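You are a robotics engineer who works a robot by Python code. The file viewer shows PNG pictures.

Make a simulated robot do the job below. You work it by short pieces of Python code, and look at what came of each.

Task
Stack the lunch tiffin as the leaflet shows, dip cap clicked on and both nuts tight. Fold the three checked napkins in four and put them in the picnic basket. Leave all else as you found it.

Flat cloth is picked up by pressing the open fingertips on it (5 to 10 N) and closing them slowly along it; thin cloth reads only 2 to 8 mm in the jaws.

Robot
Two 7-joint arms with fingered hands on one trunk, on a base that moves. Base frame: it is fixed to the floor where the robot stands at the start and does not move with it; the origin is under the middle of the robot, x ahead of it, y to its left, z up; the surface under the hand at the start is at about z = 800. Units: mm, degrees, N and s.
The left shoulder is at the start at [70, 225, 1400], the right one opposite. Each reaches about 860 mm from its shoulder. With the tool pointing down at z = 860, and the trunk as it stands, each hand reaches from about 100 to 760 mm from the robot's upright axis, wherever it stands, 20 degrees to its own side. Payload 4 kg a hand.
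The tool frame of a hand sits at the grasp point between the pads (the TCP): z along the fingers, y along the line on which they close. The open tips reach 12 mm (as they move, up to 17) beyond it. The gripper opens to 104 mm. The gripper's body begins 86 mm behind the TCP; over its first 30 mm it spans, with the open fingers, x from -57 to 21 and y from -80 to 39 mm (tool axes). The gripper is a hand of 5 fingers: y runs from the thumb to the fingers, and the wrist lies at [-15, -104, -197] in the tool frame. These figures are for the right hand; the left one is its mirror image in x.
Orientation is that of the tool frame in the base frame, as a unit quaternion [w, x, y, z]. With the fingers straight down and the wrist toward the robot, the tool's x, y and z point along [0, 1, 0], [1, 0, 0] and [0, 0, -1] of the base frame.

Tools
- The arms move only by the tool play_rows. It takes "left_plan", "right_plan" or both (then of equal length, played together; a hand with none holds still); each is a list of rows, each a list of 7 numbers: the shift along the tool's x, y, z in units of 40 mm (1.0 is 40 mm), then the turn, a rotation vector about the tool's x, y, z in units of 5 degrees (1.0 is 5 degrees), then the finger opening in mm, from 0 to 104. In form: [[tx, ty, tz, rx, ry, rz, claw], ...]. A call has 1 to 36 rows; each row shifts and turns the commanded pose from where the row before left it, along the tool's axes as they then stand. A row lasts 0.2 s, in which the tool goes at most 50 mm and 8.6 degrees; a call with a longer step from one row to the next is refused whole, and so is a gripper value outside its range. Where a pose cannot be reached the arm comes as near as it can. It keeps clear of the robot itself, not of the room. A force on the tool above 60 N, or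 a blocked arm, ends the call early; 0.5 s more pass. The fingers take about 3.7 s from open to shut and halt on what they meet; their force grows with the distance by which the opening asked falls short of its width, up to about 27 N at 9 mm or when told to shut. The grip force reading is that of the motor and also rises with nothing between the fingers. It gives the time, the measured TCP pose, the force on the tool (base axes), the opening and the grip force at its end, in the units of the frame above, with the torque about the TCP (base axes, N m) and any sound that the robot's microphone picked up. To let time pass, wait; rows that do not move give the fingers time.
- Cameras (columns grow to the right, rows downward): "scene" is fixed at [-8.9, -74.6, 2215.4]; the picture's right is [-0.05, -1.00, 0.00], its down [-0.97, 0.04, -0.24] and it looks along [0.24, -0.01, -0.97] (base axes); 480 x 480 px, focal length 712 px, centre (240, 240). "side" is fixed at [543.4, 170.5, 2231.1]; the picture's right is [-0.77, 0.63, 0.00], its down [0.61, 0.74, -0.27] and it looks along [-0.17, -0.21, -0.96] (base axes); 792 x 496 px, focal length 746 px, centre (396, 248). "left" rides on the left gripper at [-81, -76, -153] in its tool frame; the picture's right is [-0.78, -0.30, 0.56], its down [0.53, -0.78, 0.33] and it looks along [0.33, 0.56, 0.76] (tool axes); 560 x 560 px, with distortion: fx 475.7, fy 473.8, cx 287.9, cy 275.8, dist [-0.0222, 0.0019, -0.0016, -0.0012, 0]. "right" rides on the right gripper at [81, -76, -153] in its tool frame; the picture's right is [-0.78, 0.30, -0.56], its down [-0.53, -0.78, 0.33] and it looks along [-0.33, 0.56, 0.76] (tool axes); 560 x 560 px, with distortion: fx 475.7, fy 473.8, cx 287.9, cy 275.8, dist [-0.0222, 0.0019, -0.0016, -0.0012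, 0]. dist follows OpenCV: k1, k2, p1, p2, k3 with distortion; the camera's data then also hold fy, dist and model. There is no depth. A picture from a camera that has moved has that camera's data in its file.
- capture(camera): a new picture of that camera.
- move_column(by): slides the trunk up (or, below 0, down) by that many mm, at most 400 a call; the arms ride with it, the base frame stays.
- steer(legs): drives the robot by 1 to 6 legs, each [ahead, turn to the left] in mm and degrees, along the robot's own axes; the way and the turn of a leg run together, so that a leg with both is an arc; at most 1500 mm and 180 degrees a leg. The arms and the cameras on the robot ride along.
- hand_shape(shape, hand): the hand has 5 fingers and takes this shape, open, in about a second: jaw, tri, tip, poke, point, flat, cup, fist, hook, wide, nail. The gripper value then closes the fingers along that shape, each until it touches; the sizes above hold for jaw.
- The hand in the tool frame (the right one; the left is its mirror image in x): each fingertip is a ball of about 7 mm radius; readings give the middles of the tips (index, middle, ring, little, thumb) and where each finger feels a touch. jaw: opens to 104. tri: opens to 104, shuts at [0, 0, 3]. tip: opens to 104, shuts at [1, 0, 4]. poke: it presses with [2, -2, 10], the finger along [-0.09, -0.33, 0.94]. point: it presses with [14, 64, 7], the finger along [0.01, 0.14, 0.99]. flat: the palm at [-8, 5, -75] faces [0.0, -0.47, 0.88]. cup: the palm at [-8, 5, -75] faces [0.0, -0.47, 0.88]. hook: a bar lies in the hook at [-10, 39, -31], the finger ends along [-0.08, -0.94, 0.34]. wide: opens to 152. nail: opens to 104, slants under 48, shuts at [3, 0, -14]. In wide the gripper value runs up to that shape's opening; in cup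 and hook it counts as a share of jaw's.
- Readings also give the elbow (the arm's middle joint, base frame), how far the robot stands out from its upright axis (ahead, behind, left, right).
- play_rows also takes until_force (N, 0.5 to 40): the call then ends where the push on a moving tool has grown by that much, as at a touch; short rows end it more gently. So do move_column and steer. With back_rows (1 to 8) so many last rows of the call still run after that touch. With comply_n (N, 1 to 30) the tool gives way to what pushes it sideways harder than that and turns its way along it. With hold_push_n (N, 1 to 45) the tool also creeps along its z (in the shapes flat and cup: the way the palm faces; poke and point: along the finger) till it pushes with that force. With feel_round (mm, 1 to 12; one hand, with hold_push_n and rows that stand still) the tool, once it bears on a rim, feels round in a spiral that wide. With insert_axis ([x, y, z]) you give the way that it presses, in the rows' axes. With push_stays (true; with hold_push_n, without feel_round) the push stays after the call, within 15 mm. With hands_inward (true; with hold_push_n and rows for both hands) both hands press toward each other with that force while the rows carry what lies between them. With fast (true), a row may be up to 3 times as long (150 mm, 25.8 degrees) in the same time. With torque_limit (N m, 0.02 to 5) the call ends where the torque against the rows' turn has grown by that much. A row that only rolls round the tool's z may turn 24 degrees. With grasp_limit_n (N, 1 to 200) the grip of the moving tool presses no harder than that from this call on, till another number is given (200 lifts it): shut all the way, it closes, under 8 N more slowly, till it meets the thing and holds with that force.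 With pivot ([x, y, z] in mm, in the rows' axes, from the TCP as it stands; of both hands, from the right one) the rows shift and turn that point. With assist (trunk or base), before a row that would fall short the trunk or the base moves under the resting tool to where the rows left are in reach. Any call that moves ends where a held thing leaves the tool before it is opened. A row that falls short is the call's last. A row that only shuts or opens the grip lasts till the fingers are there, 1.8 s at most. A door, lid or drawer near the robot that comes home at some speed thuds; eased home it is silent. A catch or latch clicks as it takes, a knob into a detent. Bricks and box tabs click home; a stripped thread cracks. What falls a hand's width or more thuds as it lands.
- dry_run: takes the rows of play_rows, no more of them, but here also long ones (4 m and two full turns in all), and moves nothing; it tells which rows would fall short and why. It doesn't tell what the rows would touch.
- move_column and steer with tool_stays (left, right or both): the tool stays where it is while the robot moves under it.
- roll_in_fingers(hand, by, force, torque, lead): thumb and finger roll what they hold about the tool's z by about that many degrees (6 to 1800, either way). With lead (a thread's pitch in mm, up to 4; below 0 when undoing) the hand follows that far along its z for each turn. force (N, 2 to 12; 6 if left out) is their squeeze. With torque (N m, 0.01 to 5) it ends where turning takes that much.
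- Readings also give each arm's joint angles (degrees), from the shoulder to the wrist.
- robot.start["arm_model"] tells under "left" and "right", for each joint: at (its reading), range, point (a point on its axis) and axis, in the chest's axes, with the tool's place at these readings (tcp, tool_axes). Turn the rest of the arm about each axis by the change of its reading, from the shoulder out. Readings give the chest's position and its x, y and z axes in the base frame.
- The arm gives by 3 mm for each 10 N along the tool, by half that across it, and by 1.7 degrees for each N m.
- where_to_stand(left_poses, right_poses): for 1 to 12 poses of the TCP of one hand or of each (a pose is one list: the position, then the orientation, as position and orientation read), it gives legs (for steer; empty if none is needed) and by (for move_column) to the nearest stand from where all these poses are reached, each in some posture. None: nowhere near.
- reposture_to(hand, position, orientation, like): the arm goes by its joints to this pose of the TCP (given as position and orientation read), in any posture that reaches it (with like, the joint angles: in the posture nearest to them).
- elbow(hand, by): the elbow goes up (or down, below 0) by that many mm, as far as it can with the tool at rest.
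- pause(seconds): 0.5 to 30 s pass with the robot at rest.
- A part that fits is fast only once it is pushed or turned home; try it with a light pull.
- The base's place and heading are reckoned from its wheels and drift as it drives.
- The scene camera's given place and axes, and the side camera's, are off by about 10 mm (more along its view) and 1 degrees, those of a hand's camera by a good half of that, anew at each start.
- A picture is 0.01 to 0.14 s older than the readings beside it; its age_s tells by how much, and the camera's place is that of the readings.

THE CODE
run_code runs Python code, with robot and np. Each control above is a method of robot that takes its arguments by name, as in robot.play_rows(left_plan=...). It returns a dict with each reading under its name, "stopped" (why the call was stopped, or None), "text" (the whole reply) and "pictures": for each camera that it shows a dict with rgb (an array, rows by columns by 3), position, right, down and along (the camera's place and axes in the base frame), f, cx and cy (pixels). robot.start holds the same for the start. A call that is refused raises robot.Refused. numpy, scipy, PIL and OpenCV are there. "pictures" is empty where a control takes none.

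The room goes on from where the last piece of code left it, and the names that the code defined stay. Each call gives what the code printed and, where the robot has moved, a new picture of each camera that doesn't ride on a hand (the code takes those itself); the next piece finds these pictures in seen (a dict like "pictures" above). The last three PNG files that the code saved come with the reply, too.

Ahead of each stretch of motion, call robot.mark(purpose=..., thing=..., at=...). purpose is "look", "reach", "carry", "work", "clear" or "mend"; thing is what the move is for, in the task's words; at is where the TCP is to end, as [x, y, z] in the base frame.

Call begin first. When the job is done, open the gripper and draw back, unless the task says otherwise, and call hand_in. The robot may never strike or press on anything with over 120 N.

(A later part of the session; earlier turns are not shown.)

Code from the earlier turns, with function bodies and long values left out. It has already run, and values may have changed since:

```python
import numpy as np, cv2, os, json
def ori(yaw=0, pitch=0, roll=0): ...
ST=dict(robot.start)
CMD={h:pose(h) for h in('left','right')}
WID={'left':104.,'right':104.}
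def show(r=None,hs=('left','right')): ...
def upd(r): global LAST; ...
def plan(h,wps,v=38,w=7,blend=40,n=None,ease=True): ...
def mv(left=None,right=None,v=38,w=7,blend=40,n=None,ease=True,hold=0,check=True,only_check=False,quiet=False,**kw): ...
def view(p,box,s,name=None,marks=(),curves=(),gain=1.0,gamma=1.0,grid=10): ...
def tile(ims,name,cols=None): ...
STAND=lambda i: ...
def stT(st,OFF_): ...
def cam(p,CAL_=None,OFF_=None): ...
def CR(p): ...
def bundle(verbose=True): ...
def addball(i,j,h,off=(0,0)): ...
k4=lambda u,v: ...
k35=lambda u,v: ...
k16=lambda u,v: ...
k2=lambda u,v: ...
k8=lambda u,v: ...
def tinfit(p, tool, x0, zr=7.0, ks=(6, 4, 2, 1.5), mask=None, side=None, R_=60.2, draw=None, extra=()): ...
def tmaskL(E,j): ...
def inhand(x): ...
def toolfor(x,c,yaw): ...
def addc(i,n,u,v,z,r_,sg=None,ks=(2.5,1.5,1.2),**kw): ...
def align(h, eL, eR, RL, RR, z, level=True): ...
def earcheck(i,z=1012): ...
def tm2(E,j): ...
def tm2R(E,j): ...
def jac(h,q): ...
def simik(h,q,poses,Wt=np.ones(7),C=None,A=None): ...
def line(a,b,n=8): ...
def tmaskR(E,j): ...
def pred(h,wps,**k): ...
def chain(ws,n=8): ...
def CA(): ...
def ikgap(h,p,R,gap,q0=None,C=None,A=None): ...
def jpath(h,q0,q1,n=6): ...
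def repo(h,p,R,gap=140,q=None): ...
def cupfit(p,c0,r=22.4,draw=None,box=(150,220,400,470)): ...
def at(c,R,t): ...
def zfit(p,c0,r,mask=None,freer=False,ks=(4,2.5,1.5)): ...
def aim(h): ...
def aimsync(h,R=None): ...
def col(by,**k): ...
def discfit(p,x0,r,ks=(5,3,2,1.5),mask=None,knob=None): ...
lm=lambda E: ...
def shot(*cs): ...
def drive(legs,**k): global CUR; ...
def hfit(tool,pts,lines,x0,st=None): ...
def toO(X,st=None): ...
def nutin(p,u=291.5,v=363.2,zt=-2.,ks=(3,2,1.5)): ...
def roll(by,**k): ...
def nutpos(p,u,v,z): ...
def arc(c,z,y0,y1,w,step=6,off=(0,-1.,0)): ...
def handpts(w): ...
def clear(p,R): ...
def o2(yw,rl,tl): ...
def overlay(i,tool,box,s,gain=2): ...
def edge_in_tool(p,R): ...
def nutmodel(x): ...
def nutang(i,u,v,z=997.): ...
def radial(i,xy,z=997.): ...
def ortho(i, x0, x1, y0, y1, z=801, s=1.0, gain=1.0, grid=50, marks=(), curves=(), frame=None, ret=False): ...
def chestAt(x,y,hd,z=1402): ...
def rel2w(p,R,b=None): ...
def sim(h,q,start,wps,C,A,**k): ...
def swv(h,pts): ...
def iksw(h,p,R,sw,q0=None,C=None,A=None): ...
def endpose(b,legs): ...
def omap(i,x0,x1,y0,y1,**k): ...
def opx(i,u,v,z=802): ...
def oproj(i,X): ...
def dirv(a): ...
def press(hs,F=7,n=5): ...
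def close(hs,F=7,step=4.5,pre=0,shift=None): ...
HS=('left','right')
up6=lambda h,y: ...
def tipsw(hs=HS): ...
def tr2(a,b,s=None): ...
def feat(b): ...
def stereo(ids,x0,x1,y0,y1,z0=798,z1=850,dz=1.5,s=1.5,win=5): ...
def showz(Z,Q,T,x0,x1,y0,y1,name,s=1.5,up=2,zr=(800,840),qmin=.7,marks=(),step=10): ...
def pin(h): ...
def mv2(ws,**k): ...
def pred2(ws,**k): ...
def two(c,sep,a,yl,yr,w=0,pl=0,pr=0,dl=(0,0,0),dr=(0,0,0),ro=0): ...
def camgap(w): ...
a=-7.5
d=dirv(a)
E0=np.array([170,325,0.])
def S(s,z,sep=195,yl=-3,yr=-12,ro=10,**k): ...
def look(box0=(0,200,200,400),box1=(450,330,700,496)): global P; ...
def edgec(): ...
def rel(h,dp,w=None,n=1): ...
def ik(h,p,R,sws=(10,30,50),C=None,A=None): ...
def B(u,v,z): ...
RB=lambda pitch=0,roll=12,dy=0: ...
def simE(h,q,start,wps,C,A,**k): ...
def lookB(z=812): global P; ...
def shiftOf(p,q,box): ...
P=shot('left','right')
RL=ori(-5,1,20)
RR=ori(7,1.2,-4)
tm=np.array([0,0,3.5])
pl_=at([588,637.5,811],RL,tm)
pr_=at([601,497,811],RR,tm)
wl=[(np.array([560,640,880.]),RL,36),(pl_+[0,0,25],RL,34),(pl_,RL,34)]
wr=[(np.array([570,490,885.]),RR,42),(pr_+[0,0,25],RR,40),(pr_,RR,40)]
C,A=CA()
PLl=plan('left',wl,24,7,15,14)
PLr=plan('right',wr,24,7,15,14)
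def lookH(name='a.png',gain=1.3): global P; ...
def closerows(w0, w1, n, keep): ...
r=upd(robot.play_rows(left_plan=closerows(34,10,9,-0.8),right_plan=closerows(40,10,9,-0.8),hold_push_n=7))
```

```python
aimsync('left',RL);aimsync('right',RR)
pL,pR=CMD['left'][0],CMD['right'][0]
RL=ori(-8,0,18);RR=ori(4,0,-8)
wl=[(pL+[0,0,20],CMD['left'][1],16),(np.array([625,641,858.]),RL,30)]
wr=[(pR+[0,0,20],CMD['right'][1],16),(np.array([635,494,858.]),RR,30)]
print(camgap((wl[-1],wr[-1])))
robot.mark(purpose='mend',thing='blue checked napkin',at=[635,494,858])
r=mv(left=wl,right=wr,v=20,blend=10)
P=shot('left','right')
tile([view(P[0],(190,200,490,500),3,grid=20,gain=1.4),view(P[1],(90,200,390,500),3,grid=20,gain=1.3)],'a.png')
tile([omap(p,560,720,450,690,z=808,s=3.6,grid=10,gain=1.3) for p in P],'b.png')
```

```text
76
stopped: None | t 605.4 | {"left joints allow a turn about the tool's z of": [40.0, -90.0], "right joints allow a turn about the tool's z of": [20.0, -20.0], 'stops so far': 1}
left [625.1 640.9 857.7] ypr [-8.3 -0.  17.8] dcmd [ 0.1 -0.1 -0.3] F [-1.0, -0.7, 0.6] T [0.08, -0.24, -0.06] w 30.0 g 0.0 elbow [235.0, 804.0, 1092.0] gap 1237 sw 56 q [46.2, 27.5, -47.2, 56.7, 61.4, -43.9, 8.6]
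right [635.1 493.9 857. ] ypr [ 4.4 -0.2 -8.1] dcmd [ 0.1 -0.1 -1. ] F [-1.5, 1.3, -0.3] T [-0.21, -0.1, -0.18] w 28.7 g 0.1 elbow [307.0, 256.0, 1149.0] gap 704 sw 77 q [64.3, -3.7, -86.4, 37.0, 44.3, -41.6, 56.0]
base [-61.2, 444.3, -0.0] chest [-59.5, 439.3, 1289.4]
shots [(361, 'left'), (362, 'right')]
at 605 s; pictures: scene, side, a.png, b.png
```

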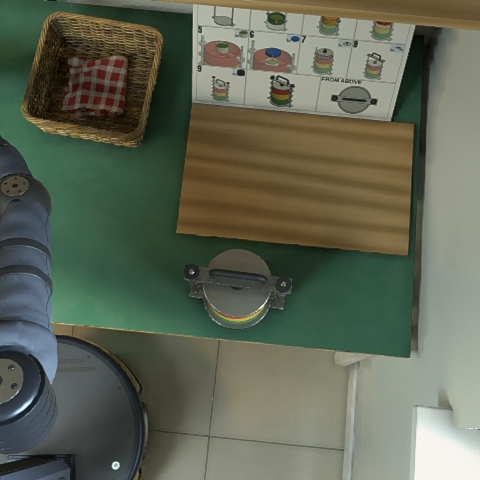

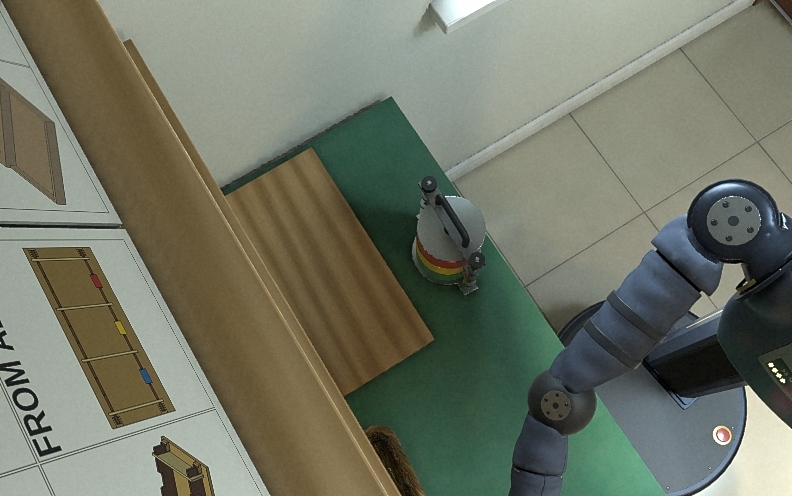

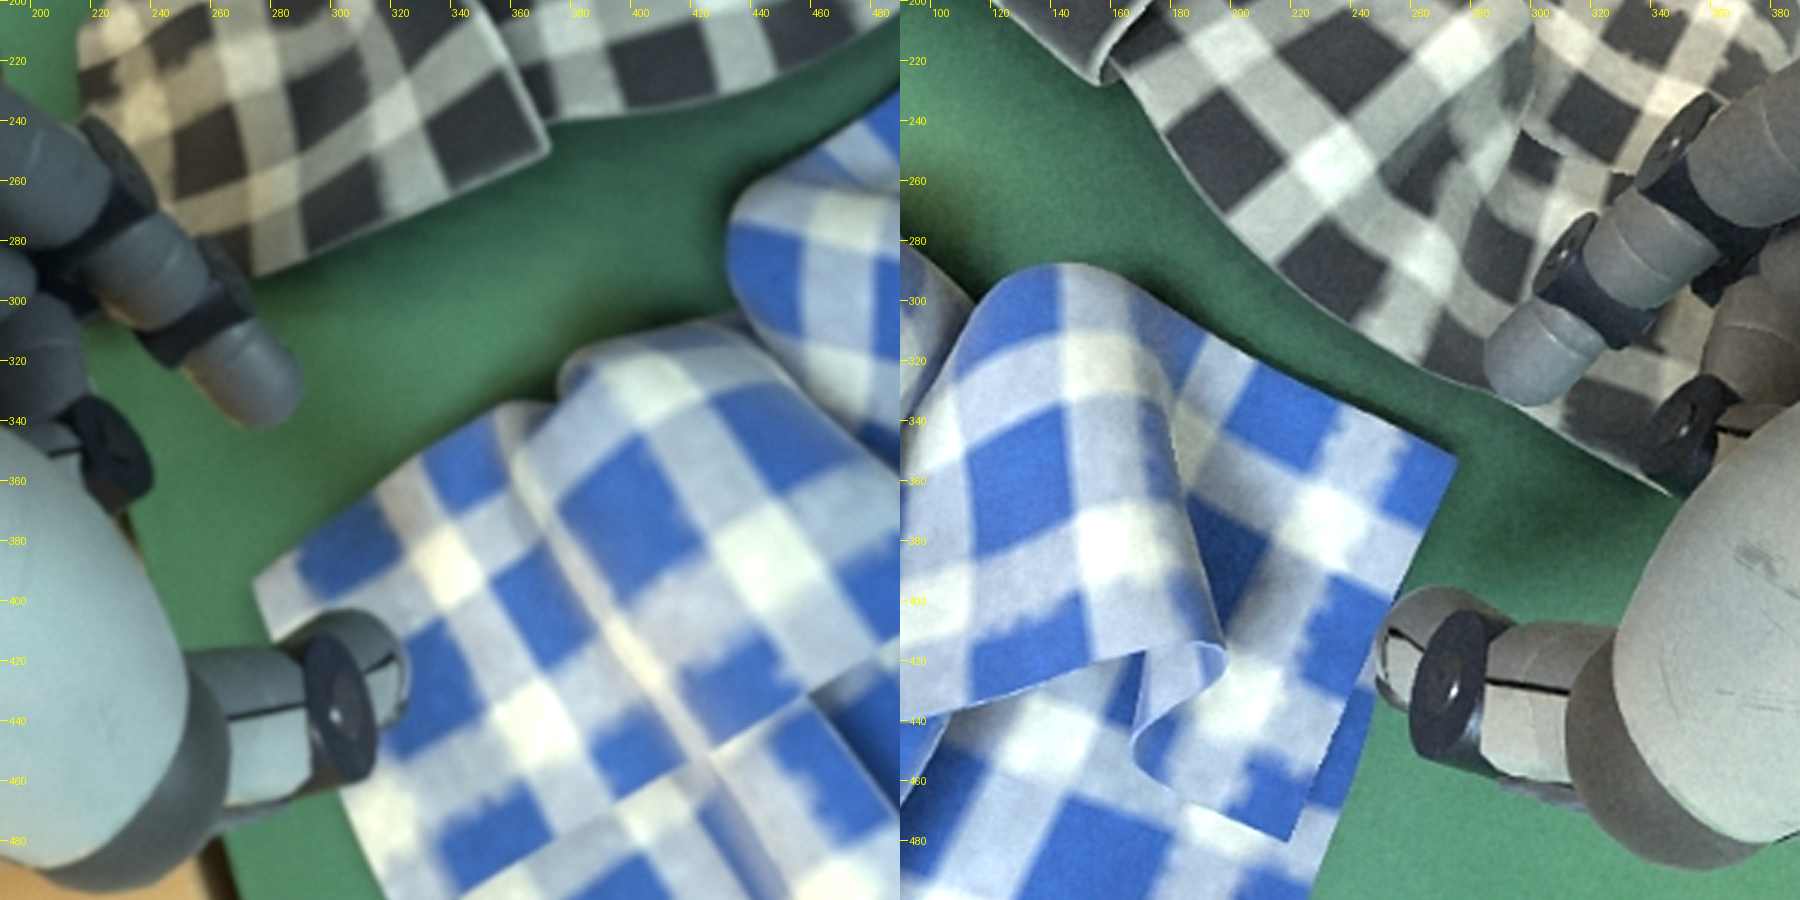

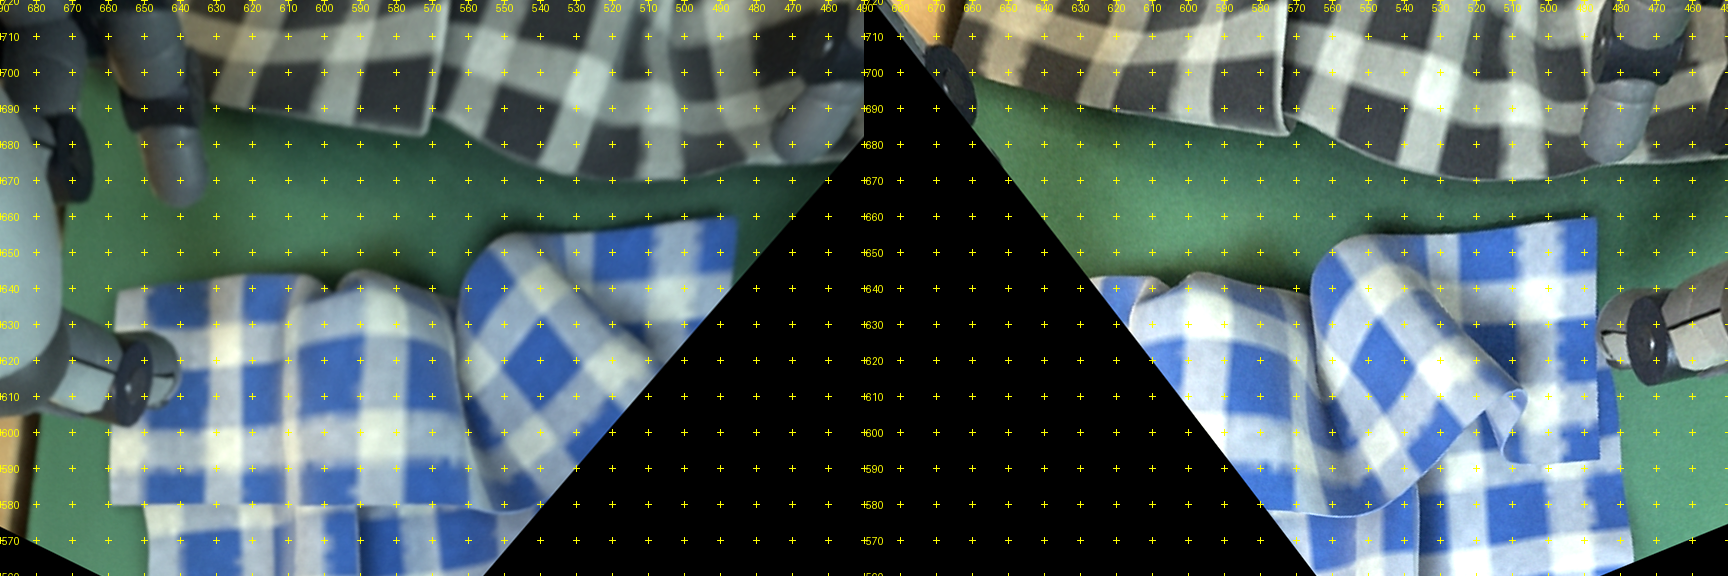

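```python
RL=ori(-6,3,18);RR=ori(4,2.5,-8)
pl_=at([635,643,811],RL,tm);pr_=at([648,499,811],RR,tm)
robot.mark(purpose='reach',thing='blue checked napkin',at=[float(x) for x in pr_])
r=mv(left=[(pl_+[0,0,22],RL,23),(pl_,RL,23)],right=[(pr_+[0,0,22],RR,23),(pr_,RR,23)],v=14,blend=8)
r=press(HS,6,5);tipsw()
lookH()
```

```text
stopped: None | t 607.7 | {"left joints allow a turn about the tool's z of": [0.0, -80.0], "right joints allow a turn about the tool's z of": [0.0, 0.0], 'stops so far': 1}
left [634.4 644.3 814.7] ypr [-6.   2.9 18.2] dcmd [-0.5  0.2  0.4] F [0.2, 0.5, 3.2] T [0.17, 0.23, -0.04] w 25.1 g 0.0 elbow [235.0, 783.0, 1078.0] gap 1216 sw 54 q [44.3, 23.5, -46.0, 47.9, 62.1, -35.2, 4.1]
right [645.3 497.9 816.6] ypr [ 4.3  2.3 -8.4] dcmd [-2.6 -0.6  2.1] F [0.8, 0.7, 0.2] T [-0.05, 0.12, -0.13] w 23.2 g 0.0 elbow [282.0, 328.0, 1139.0] gap 772 sw 52 q [59.5, -16.9, -63.9, 9.8, 32.1, -29.0, 39.8]
base [-61.2, 444.3, -0.0] chest [-59.7, 439.4, 1288.9]
stopped: None | t 608.7 | {'right hand out of reach, approached as far as the arm can': 'row 1 (row 1: the arm is stretched; short by 0.0 mm and 0.0 degrees)', "left joints allow a turn about the tool's z of": [0.0, -80.0], "right joints allow a turn about the tool's z of": [0.0, -10.0], 'stops so far': 1}
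left [634.5 643.9 813.9] ypr [-6.   2.9 18.2] dcmd [-0.4 -0.2 -0.4] F [-0.5, 0.3, 3.8] T [0.13, 0.17, 0.01] w 25.5 g 0.0 elbow [235.0, 782.0, 1078.0] gap 1215 sw 54 q [44.4, 23.3, -46.0, 47.6, 62.2, -35.2, 3.9]
right [644.4 497.4 814.4] ypr [ 4.1  2.3 -8.1] dcmd [-3.5 -1.1 -0.1] F [0.7, 0.9, -1.8] T [-0.09, -0.05, -0.08] w 23.2 g 0.0 elbow [281.0, 333.0, 1141.0] gap 777 sw 52 q [59.7, -17.8, -64.0, 7.9, 32.0, -28.1, 39.9]
base [-61.2, 444.3, -0.0] chest [-60.0, 439.8, 1288.9]
left tips [[653.1, 641.4, 811.5], [615.5, 644.4, 810.1]] tool [[0.3, 18.6, 3.4], [-0.3, -19.1, 3.1]] T tool [0.17, 0.11, -0.06]
right tips [[663.3, 499.3, 811.6], [624.4, 496.5, 810.6]] tool [[0.2, 18.9, 3.6], [0.0, -20.2, 3.0]] T tool [-0.05, -0.1, 0.07]
shots [(363, 'left'), (364, 'right')]
at 609 s; pictures: scene, side, a.png
```

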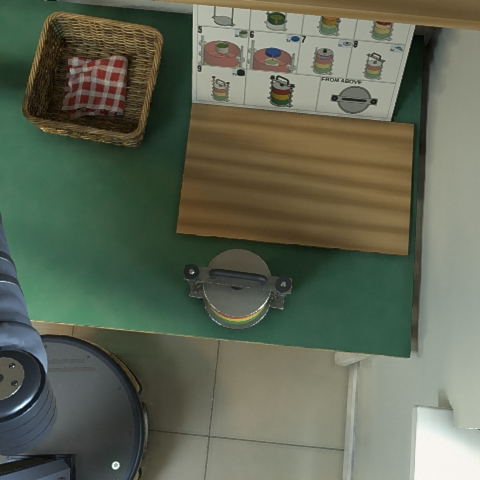

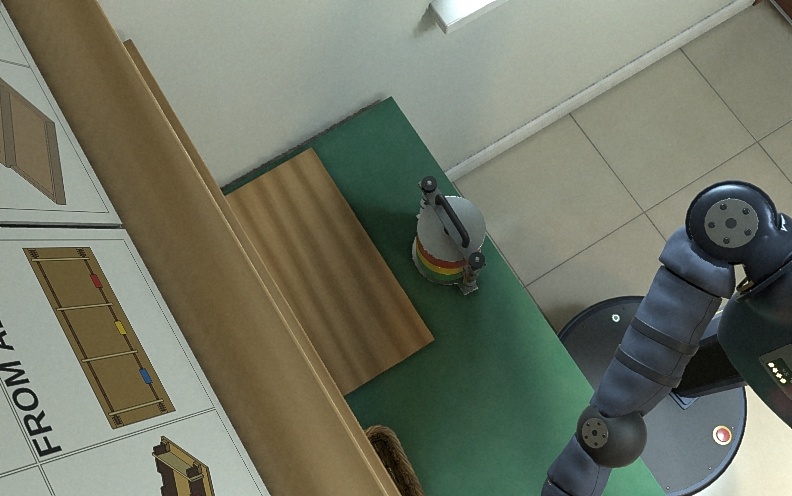

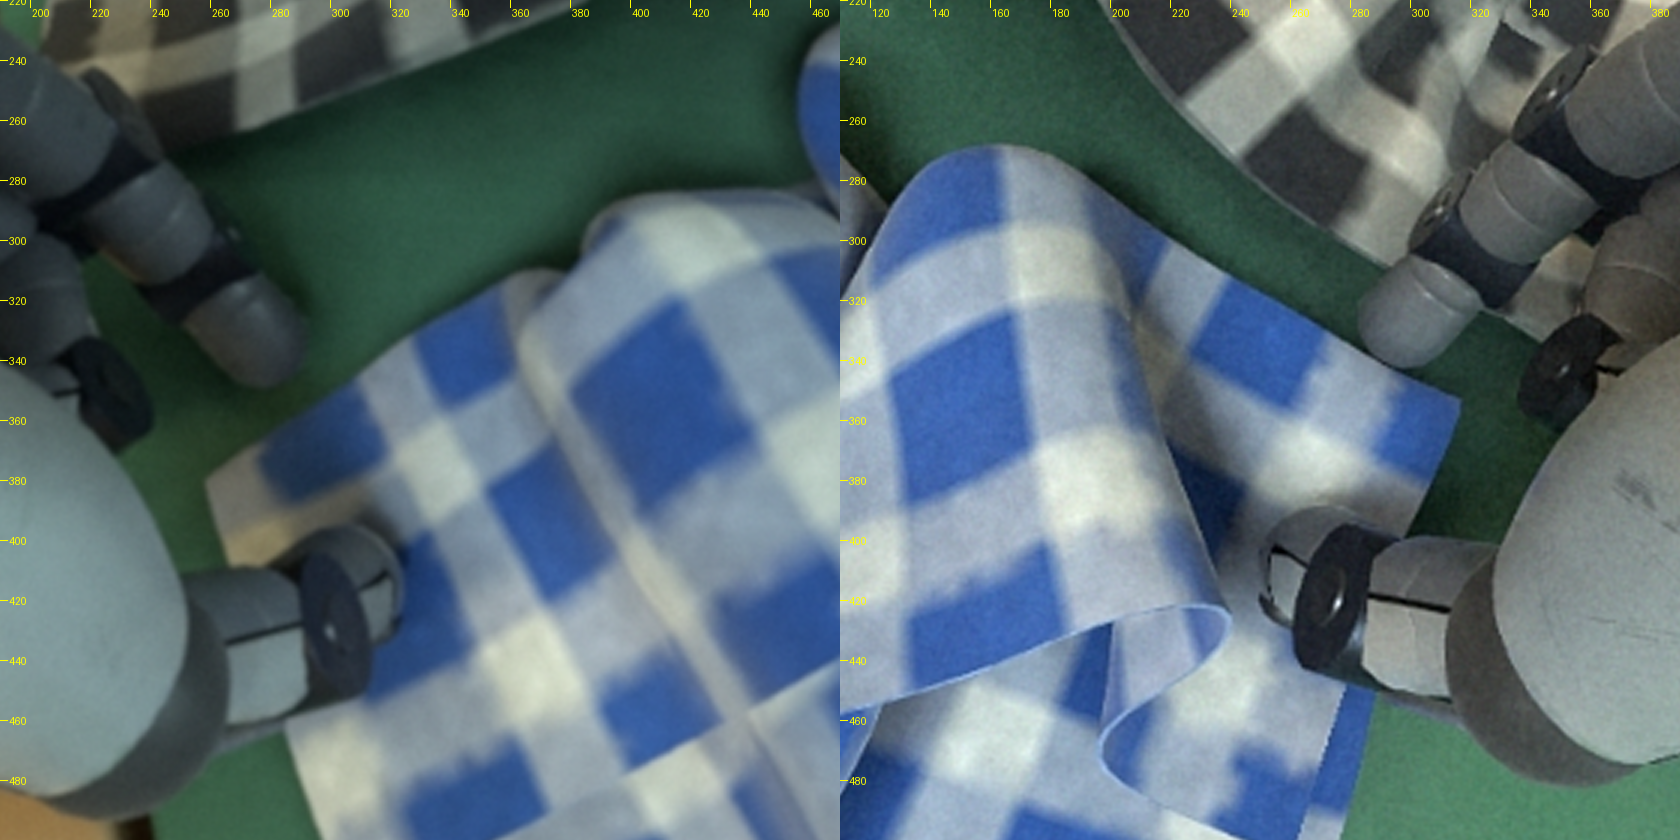

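```python
robot.mark(purpose='work',thing='blue checked napkin',at=[637,498,812])
r=upd(robot.move_column(by=-30.,tool_stays='both'))
r=press(HS,7,5);tipsw()
r=upd(robot.play_rows(left_plan=closerows(23,10,6,-0.8),right_plan=closerows(23,10,6,-0.8),hold_push_n=6));show(r);tipsw()
WID['left']=WID['right']=10
lookH()
```

```text
stopped: None | t 612.5 | {'left_mean force': [-0.97, 1.06, 4.53], 'right_mean force': [-2.0, 0.42, 5.79], "left joints allow a turn about the tool's z of": [30.0, -80.0], "right joints allow a turn about the tool's z of": [10.0, -10.0], 'stops so far': 1}
left [634.3 642.7 813.5] ypr [-6.1  2.9 18.1] dcmd [-0.6 -1.4 -0.8] F [-0.9, 1.5, 5.6] T [0.12, -0.01, 0.03] w 25.8 g 0.0 elbow [234.0, 795.0, 1054.0] gap 1228 sw 54 q [44.9, 25.7, -46.1, 53.6, 59.2, -38.7, 9.4]
right [645.4 499.3 813.2] ypr [ 4.1  2.2 -8.2] dcmd [-2.5  0.8 -1.3] F [-2.7, -0.2, 7.3] T [-0.24, -0.1, -0.18] w 24.9 g 0.1 elbow [292.0, 290.0, 1102.0] gap 736 sw 60 q [59.8, -9.8, -71.6, 25.8, 32.8, -37.6, 48.8]
base [-61.2, 444.3, -0.0] chest [-62.1, 439.0, 1258.9]
left tips [[652.9, 640.2, 811.1], [614.4, 643.2, 809.8]] tool [[0.3, 18.6, 3.4], [-0.4, -20.0, 3.0]] T tool [-0.01, 0.12, -0.02]
right tips [[664.3, 501.3, 810.4], [626.1, 497.7, 809.5]] tool [[0.2, 18.9, 3.6], [-0.7, -19.5, 2.9]] T tool [-0.11, -0.25, 0.16]
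stopped: None | t 615.6 | {'right_touch': [[-4.0, 10.9, 11.1], None, None, None, None], "left joints allow a turn about the tool's z of": [40.0, -90.0], "right joints allow a turn about the tool's z of": [20.0, -20.0], 'stops so far': 1}
left [630.1 641.6 810.8] ypr [-6.1  3.  18.2] dcmd [-4.8 -2.5 -3.5] F [0.1, -0.1, 7.0] T [0.2, 0.01, 0.07] w 11.8 g 5.4 elbow [229.0, 798.0, 1051.0] gap 1230 sw 54 q [43.9, 26.3, -46.1, 55.3, 58.4, -38.4, 10.5]
right [641.1 499.3 811.1] ypr [ 4.2  2.5 -8.3] dcmd [-6.8  0.8 -3.4] F [1.0, 1.8, 5.3] T [-0.26, -0.15, -0.09] w 8.2 g 1.2 elbow [291.0, 279.0, 1096.0] gap 725 sw 60 q [58.7, -7.9, -72.1, 30.3, 30.6, -38.9, 51.7]
base [-61.2, 444.3, -0.0] chest [-61.0, 439.3, 1258.9]
left tips [[638.1, 638.0, 809.8], [624.4, 641.5, 810.2]] tool [[-2.3, 8.2, 2.2], [-0.5, -5.7, 0.5]] T tool [0.01, 0.2, -0.07]
right tips [[651.3, 502.1, 807.9], [634.7, 499.6, 810.5]] tool [[1.6, 10.2, 3.9], [0.7, -6.4, 0.4]] T tool [-0.14, -0.27, 0.06]
shots [(365, 'left'), (366, 'right')]
at 616 s; pictures: scene, side, a.png
```

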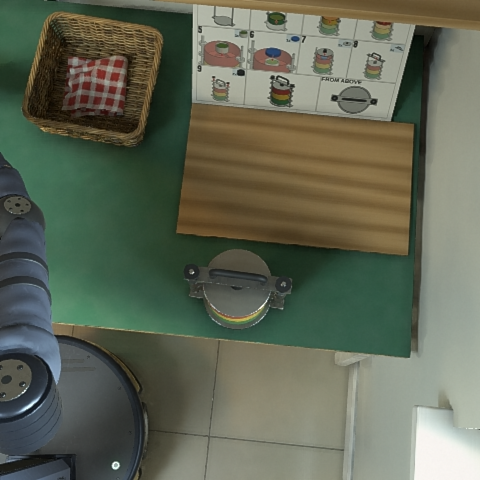

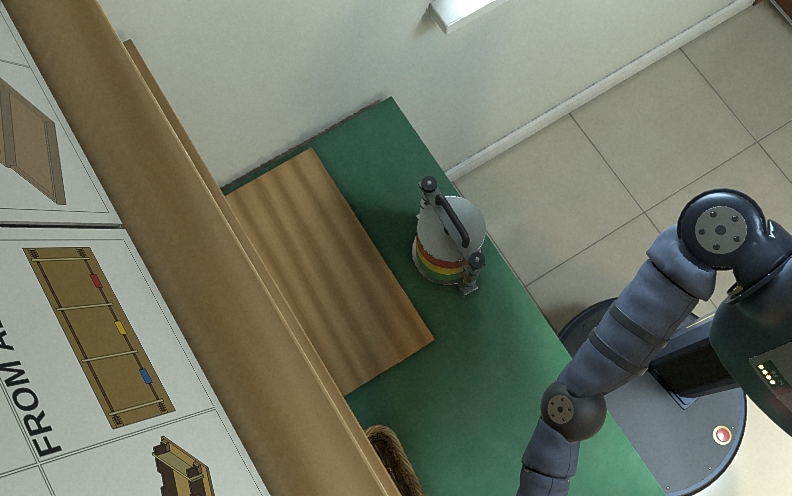

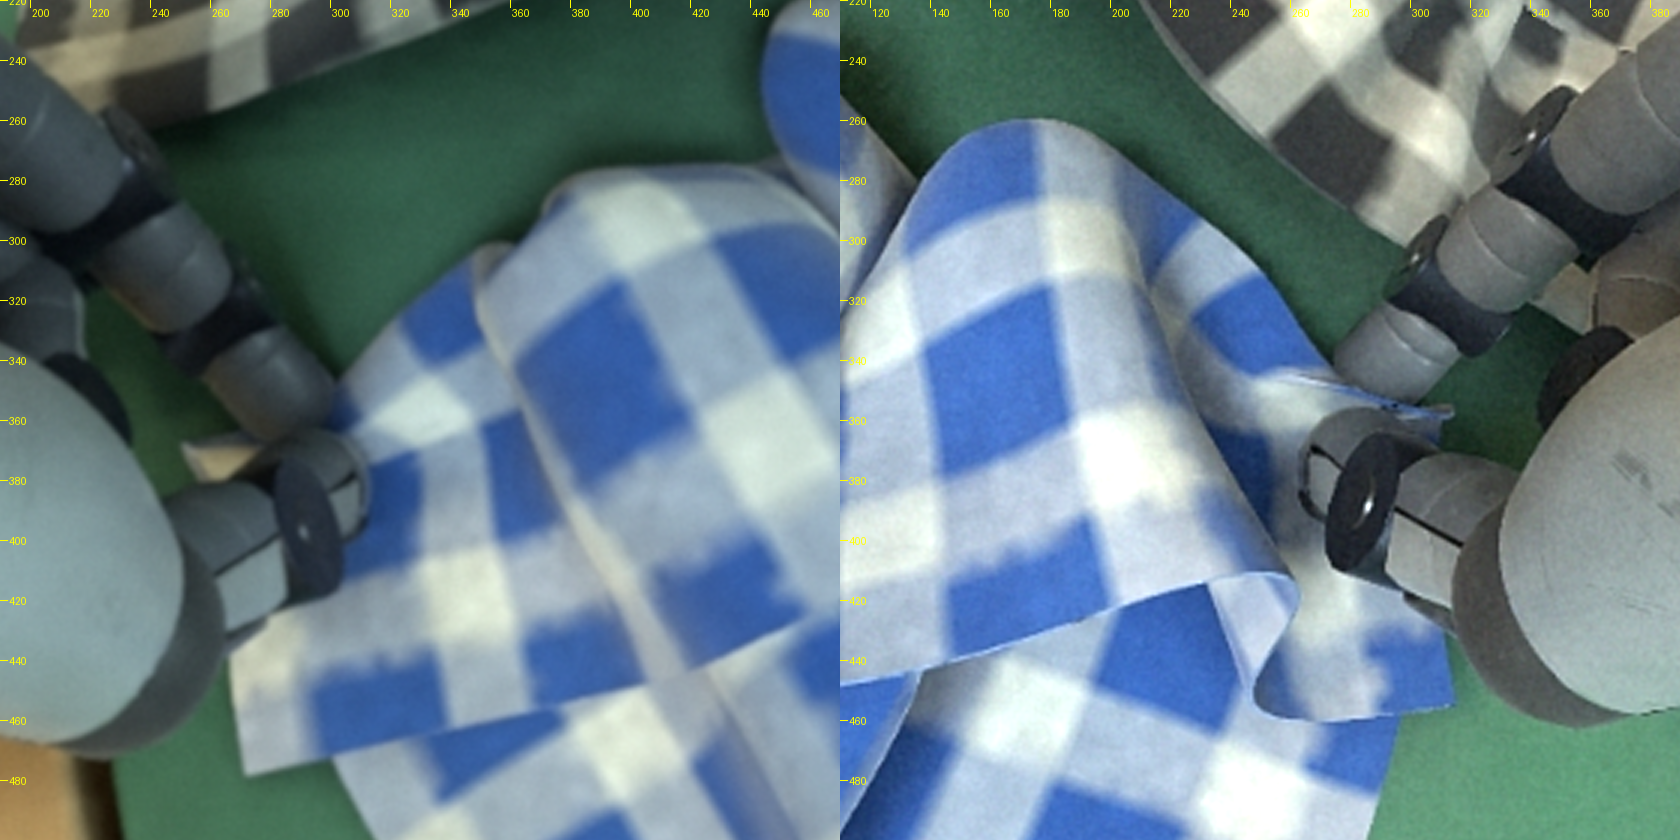

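```python
z7=[[0,0,0,0,0,0,0.]]
r=upd(robot.play_rows(left_plan=z7,right_plan=z7,grasp_limit_n=7));WID['left']=WID['right']=0
r=upd(robot.play_rows(left_plan=z7*2,right_plan=z7*2,grasp_limit_n=14));show(r);tipsw()
aimsync('left',RL);aimsync('right',RR)
pL,pR=CMD['left'][0],CMD['right'][0]
robot.mark(purpose='carry',thing='blue checked napkin',at=[float(x) for x in pR+[-20,-15,45]])
r=mv(left=[(pL+[-12,8,45],RL,0)],right=[(pR+[-22,-18,45],RR,0)],v=10)
lookH()
```

```text
stopped: None | t 617.0 | {'left_mean force': [-0.71, -0.43, 7.5], 'right_mean force': [0.56, 1.81, 5.14], "left joints allow a turn about the tool's z of": [40.0, -90.0], "right joints allow a turn about the tool's z of": [20.0, -20.0], 'stops so far': 1}
left [629.9 642.1 811.4] ypr [-6.3  3.1 18.3] dcmd [-5.  -2.  -2.9] F [-0.7, -0.4, 7.4] T [0.25, -0.02, 0.08] w 6.3 g 14.3 elbow [229.0, 799.0, 1051.0] gap 1231 sw 55 q [43.9, 26.4, -46.0, 55.3, 58.4, -38.4, 10.5]
right [640.8 499.6 811.1] ypr [ 4.2  2.5 -8.3] dcmd [-7.1  1.1 -3.4] F [0.5, 2.0, 4.8] T [-0.21, -0.17, -0.06] w 7.0 g 13.6 elbow [291.0, 279.0, 1096.0] gap 725 sw 60 q [58.7, -7.9, -72.1, 30.2, 30.6, -38.9, 51.7]
base [-61.2, 444.3, -0.0] chest [-61.3, 439.3, 1258.9]
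left tips [[637.8, 639.3, 808.6], [625.0, 640.9, 809.4]] tool [[-0.9, 8.0, 3.7], [-1.0, -4.9, 2.2]] T tool [-0.02, 0.25, -0.06]
right tips [[649.4, 502.2, 807.5], [635.8, 500.4, 809.6]] tool [[1.4, 8.6, 4.2], [0.9, -5.0, 1.4]] T tool [-0.16, -0.22, 0.03]
stopped: None | t 618.9 | {"left joints allow a turn about the tool's z of": [50.0, -100.0], "right joints allow a turn about the tool's z of": [50.0, -30.0], 'stops so far': 1}
left [617.2 649.9 851.9] ypr [-6.   2.9 18.2] dcmd [-0.4 -0.4 -0.7] F [0.9, -2.7, 0.7] T [0.38, 0.19, -0.01] w 6.1 g 14.2 elbow [216.0, 827.0, 1058.0] gap 1257 sw 56 q [43.1, 31.9, -45.0, 67.0, 55.4, -44.4, 18.0]
right [618.9 481.  851.7] ypr [ 4.   2.2 -8.2] dcmd [ 0.3  0.2 -0.4] F [-0.2, -0.3, 0.0] T [0.05, -0.09, -0.15] w 7.8 g 5.9 elbow [299.0, 210.0, 1097.0] gap 657 sw 66 q [59.9, 4.2, -76.2, 55.0, 30.3, -51.0, 60.7]
base [-61.2, 444.3, -0.0] chest [-59.8, 439.6, 1258.3]
shots [(367, 'left'), (368, 'right')]
at 619 s; pictures: scene, side, a.png
```

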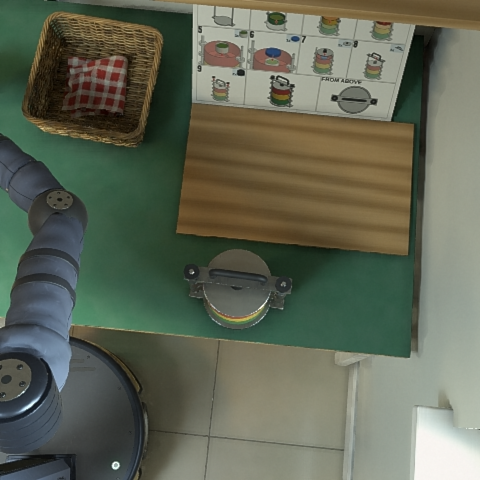

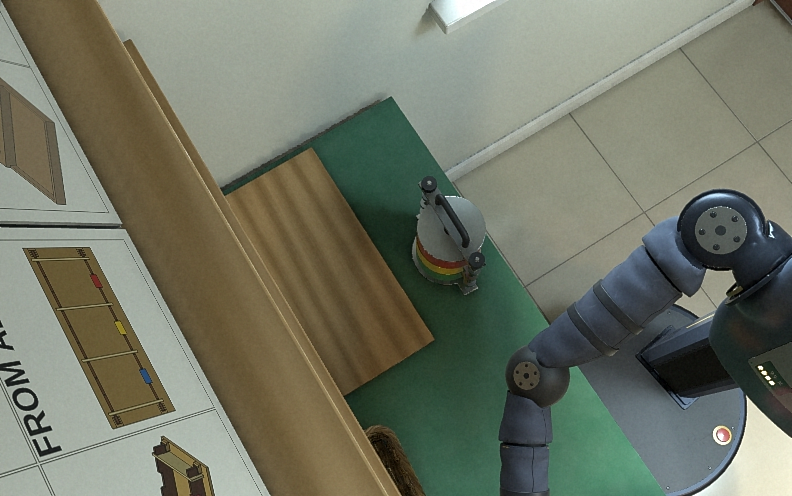

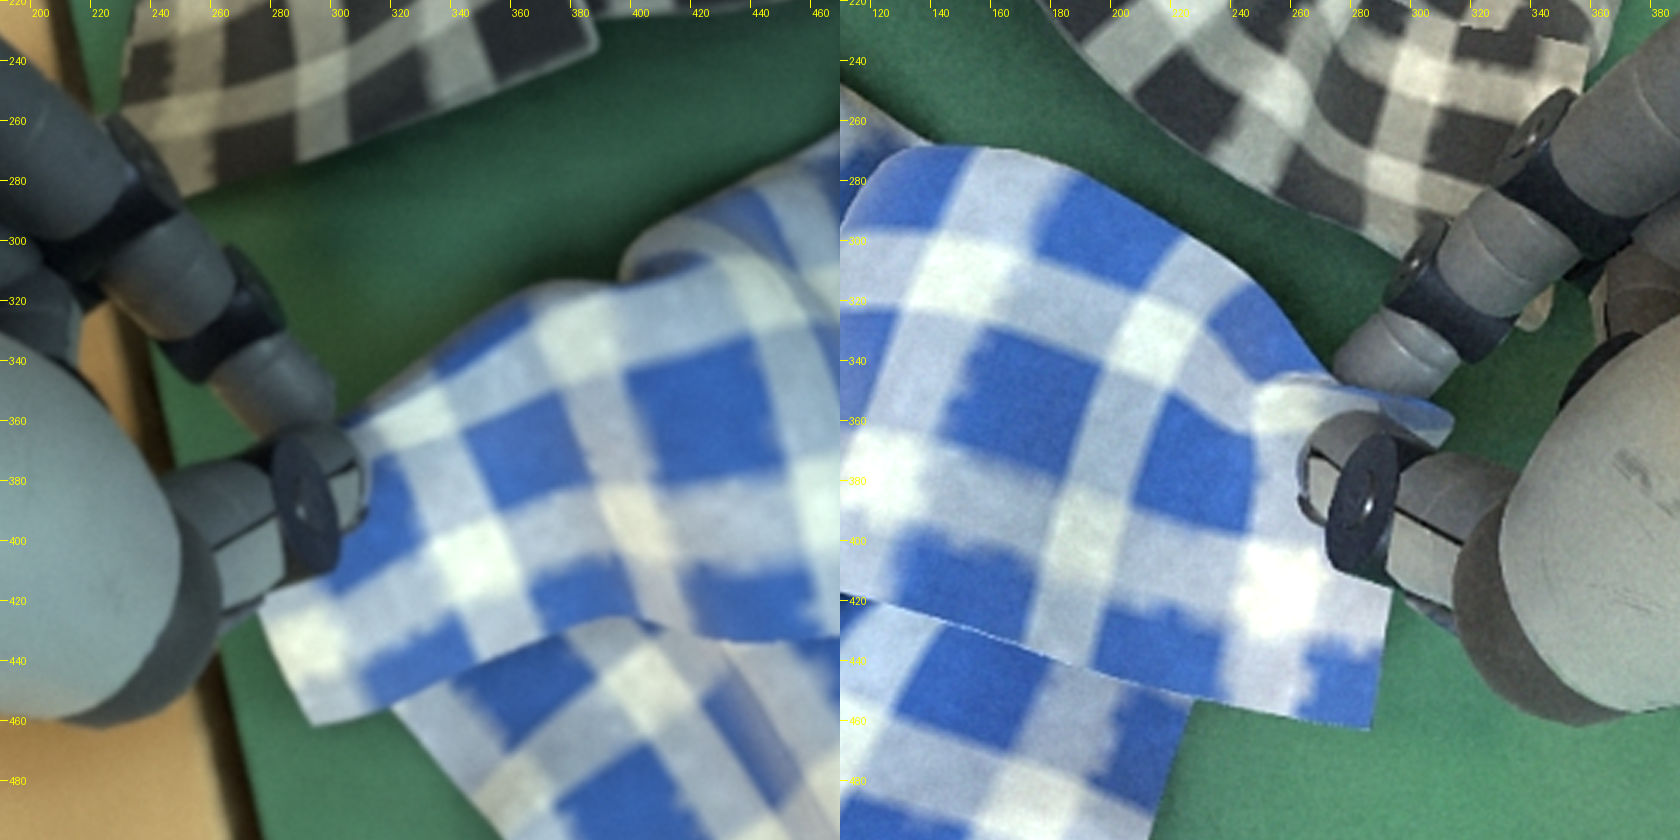

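```python
r=upd(robot.play_rows(left_plan=z7*2,right_plan=z7*2,grasp_limit_n=14));show(r);tipsw()
PIN={h:pin(h) for h in HS};print(PIN)
def S2(c,sep=212,yl=-2,yr=2,ro=10,**k): return two(c,sep,a,yl,yr,ro=ro,**k)
ws=[S2([540,545,858],sep=200,yl=2,yr=6)]
print(camgap(ws[0]));pred2(ws)
robot.mark(purpose='carry',thing='blue checked napkin',at=[float(x) for x in ws[0][1][0]+[0,0,187]])
r=mv2(ws,v=16)
z0=ST['chest position'][2];r=upd(robot.move_column(by=float(1444-z0)));show(r)
for h in HS: aimsync(h,CMD[h][1])
P=shot('left','right');tile([view(P[0],(0,0,560,560),1.5,grid=50),view(P[1],(0,0,560,560),1.5,grid=50)],'a.png')
```

```text
stopped: None | t 619.4 | {'left_mean force': [0.88, -2.76, 0.69], 'right_mean force': [-0.17, -0.25, 0.0], "left joints allow a turn about the tool's z of": [50.0, -100.0], "right joints allow a turn about the tool's z of": [50.0, -30.0], 'stops so far': 1}
left [617.4 649.9 851.8] ypr [-6.   2.9 18.2] dcmd [-0.2 -0.4 -0.8] F [0.8, -2.7, 0.7] T [0.38, 0.17, -0.02] w 6.1 g 13.8 elbow [216.0, 827.0, 1058.0] gap 1257 sw 56 q [43.1, 31.9, -45.0, 66.9, 55.5, -44.4, 17.9]
right [619.1 481.  851.5] ypr [ 4.   2.2 -8.2] dcmd [ 0.5  0.2 -0.6] F [-0.2, -0.2, 0.0] T [0.04, -0.08, -0.15] w 7.8 g 6.4 elbow [299.0, 210.0, 1097.0] gap 657 sw 66 q [59.9, 4.2, -76.2, 55.0, 30.4, -50.9, 60.6]
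base [-61.2, 444.3, -0.0] chest [-59.7, 439.5, 1258.3]
left tips [[625.3, 647.2, 848.9], [612.8, 647.4, 850.2]] tool [[-0.9, 8.0, 3.7], [-2.3, -4.4, 2.2]] T tool [0.2, 0.36, -0.03]
right tips [[628.1, 482.9, 849.3], [614.0, 481.9, 850.4]] tool [[0.9, 9.0, 2.7], [1.1, -5.1, 1.1]] T tool [-0.1, 0.03, 0.14]
{'left': array([-1.6,  1.8,  3. ]), 'right': array([1. , 2. , 1.9])}
103
left margin [104.  56. 100.  56. 112.  60. 138.] end q [ 38.  39. -47.  88.  41. -55.  34.] elbow [ 183.  861. 1056.]
right margin [111.  30.  71.  57. 136.  48.  96.] end q [ 53.  19. -76.  87.  23. -67.  76.] elbow [ 269.  127. 1072.]
stopped: None | t 621.4 | {"left joints allow a turn about the tool's z of": [100.0, -140.0], "right joints allow a turn about the tool's z of": [100.0, -50.0], 'stops so far': 1}
left [551.4 646.2 859.9] ypr [-5.4 -0.1 10.2] dcmd [-0.1 -0.2 -0.7] F [1.4, -1.2, -1.3] T [0.13, 0.31, -0.01] w 5.9 g 13.8 elbow [182.0, 859.0, 1055.0] gap 1285 sw 59 q [37.2, 38.5, -46.4, 87.3, 41.1, -54.8, 33.4]
right [525.3 444.6 859. ] ypr [ -1.3  -0.  -10.1] dcmd [ 0.3  0.  -0.7] F [0.6, 1.2, -0.7] T [-0.06, 0.07, -0.1] w 7.8 g 6.2 elbow [268.0, 127.0, 1072.0] gap 571 sw 65 q [53.0, 18.8, -76.0, 86.3, 23.2, -66.1, 75.9]
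base [-61.2, 444.3, -0.0] chest [-59.7, 439.4, 1259.5]
stopped: None | t 624.3 | {'stops so far': 1}
left [ 551.6  646.1 1043.3] ypr [-5.6 -0.1 10.3] dcmd [  0.1  -0.3 182.7] F [-1.1, -1.2, 1.1] T [0.08, -0.12, 0.06] w 5.9 g 13.9 elbow [183.0, 861.0, 1241.0] gap 1287 sw 60 q [37.8, 38.9, -47.4, 87.4, 41.4, -54.5, 34.0]
right [ 525.6  444.9 1042.6] ypr [ -1.2  -0.1 -10.1] dcmd [  0.6   0.3 182.9] F [0.5, -0.8, -0.5] T [0.17, 0.17, -0.01] w 7.8 g 6.1 elbow [269.0, 127.0, 1257.0] gap 571 sw 66 q [53.4, 18.8, -76.4, 86.3, 23.6, -66.1, 76.1]
base [-61.2, 444.3, -0.0] chest [-59.2, 439.5, 1442.7]
shots [(369, 'left'), (370, 'right')]
at 624 s; pictures: scene, side, a.png
```

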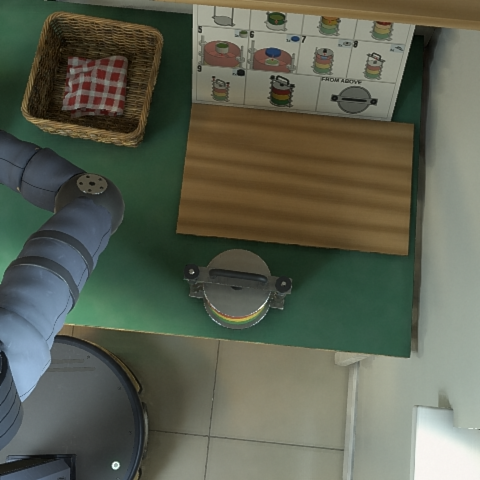

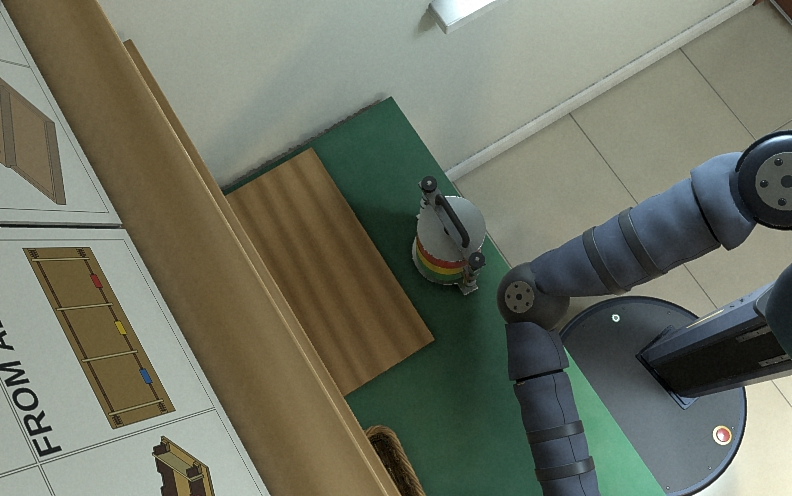

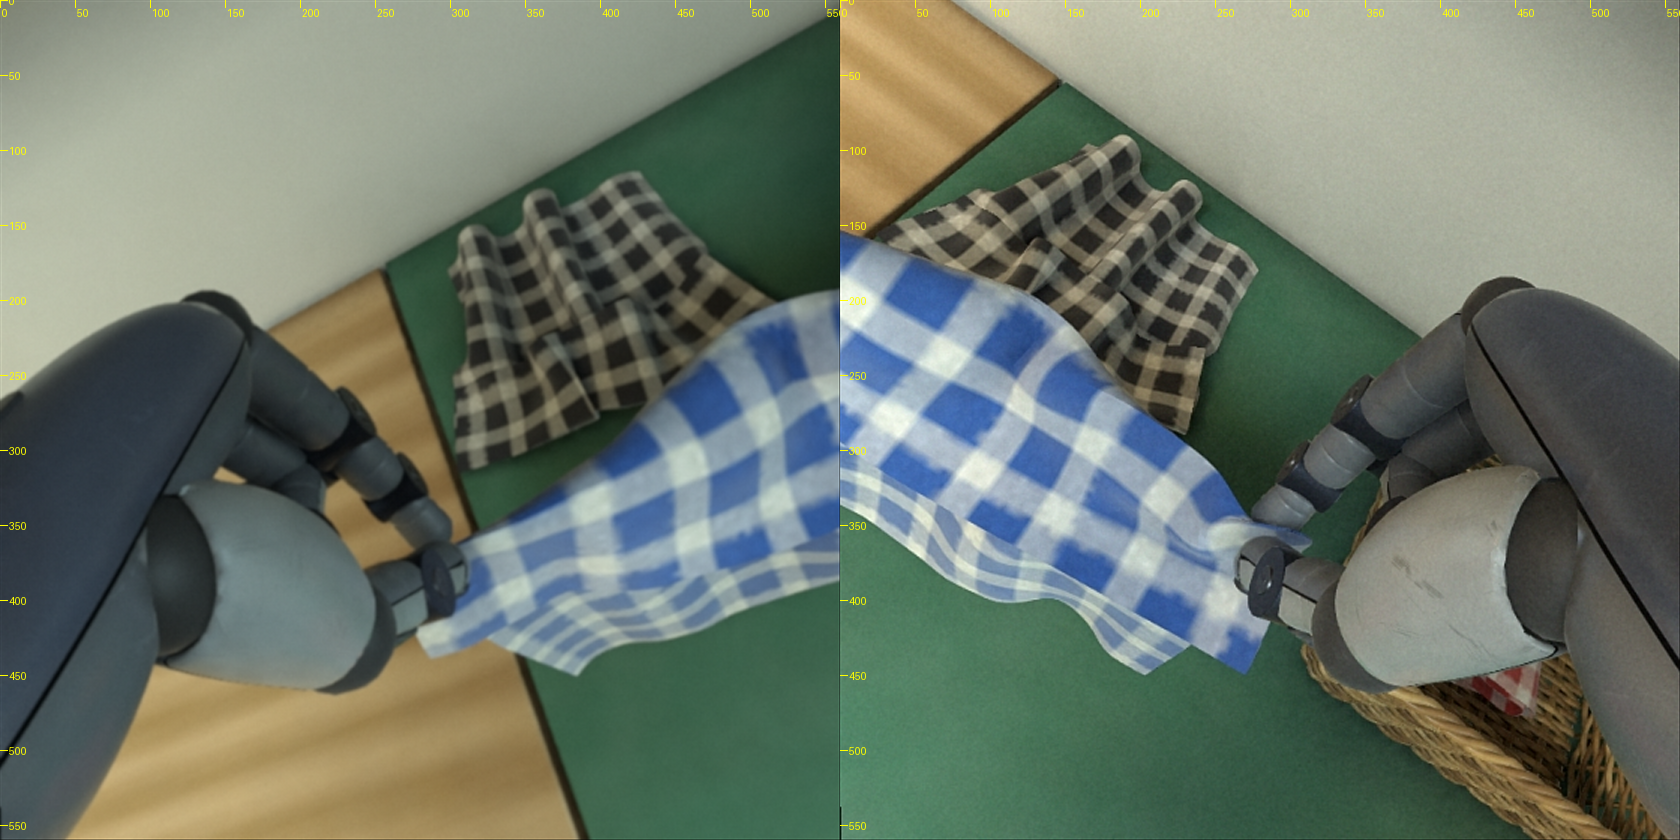

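```python
def S(s,z,sep=211,yl=-3,yr=3,ro=10,**k): return two(E0+d*s+[0,0,z],sep,a,yl,yr,ro=ro,**k)
ws=[S2([400,420,1025],sep=209),S(120,1012)]
print([camgap(w) for w in ws]);pred2(ws,v=28)
robot.mark(purpose='carry',thing='blue checked napkin',at=[float(x) for x in ws[-1][1][0]])
r=mv2(ws,v=28)
look((0,180,200,380),(430,330,700,496))
ws=[S(0,1005,pl=-12,pr=-12),S(-130,962,pl=-28,pr=-28),S(-50,838)]
pred2(ws,v=20,blend=8);mv2(ws,v=20,blend=8,only_check=True)
```

```text
[112, 116]
left margin [ 81.  44.  82.  24. 125.  36. 109.] end q [ 15.  21. -65. 120.  -4. -79.  63.] elbow [ 101.  768. 1142.]
right margin [ 91.  44.  65.  10. 141.  44.  72.] end q [ 25.  74. -82. 134.  -5. -55. 100.] elbow [  62.  -96. 1343.]
stopped: None | t 627.8 | {"left joints allow a turn about the tool's z of": [260.0, -60.0], "right joints allow a turn about the tool's z of": [100.0, -40.0], 'stops so far': 1}
left [ 300.9  416.9 1014.5] ypr [-10.7   0.   10. ] dcmd [-0.5  0.6 -0.1] F [1.3, -0.4, 1.6] T [0.16, 0.41, -0.05] w 5.9 g 14.4 elbow [97.0, 768.0, 1141.0] gap 1184 sw 31 q [14.6, 21.3, -64.0, 119.6, -4.1, -78.5, 61.9]
right [ 273.4  203.  1013.7] ypr [ -4.7  -0.3 -10.3] dcmd [ 0.2 -0.6  0. ] F [0.8, 1.3, -1.8] T [-0.07, -0.03, -0.17] w 7.8 g 6.2 elbow [60.0, -96.0, 1342.0] gap 324 sw 103 q [24.1, 73.6, -80.0, 133.8, -4.3, -54.6, 99.4]
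base [-61.2, 444.3, -0.0] chest [-59.7, 439.2, 1443.0]
shots [(371, 'scene'), (372, 'side'), (373, 'left'), (374, 'right')]
left margin [ 58.  44.  71.  14. 125.  26.  85.] end q [ -8.  26. -75. 100. -39. -55.  87.] elbow [ -26.  790. 1139.]
right margin [ 64.  70.  52.   2. 114.  56.  44.] end q [ -2.  55. -90. 107. -50. -57. 128.] elbow [   4.  -46. 1239.]
22 rows every row is in reach
left fingertips at the last pose, as now bent (base frame): [[140.0, 437.0, 838.0], [132.0, 458.0, 897.0], [134.0, 476.0, 900.0], [135.0, 488.0, 903.0], [127.0, 438.0, 839.0]]
right fingertips at the last pose, as now bent (base frame): [[114.0, 226.0, 838.0], [101.0, 208.0, 897.0], [98.0, 190.0, 901.0], [95.0, 177.0, 904.0], [99.0, 227.0, 840.0]]
at 629 s; pictures: scene, side, a.png, b.png
```

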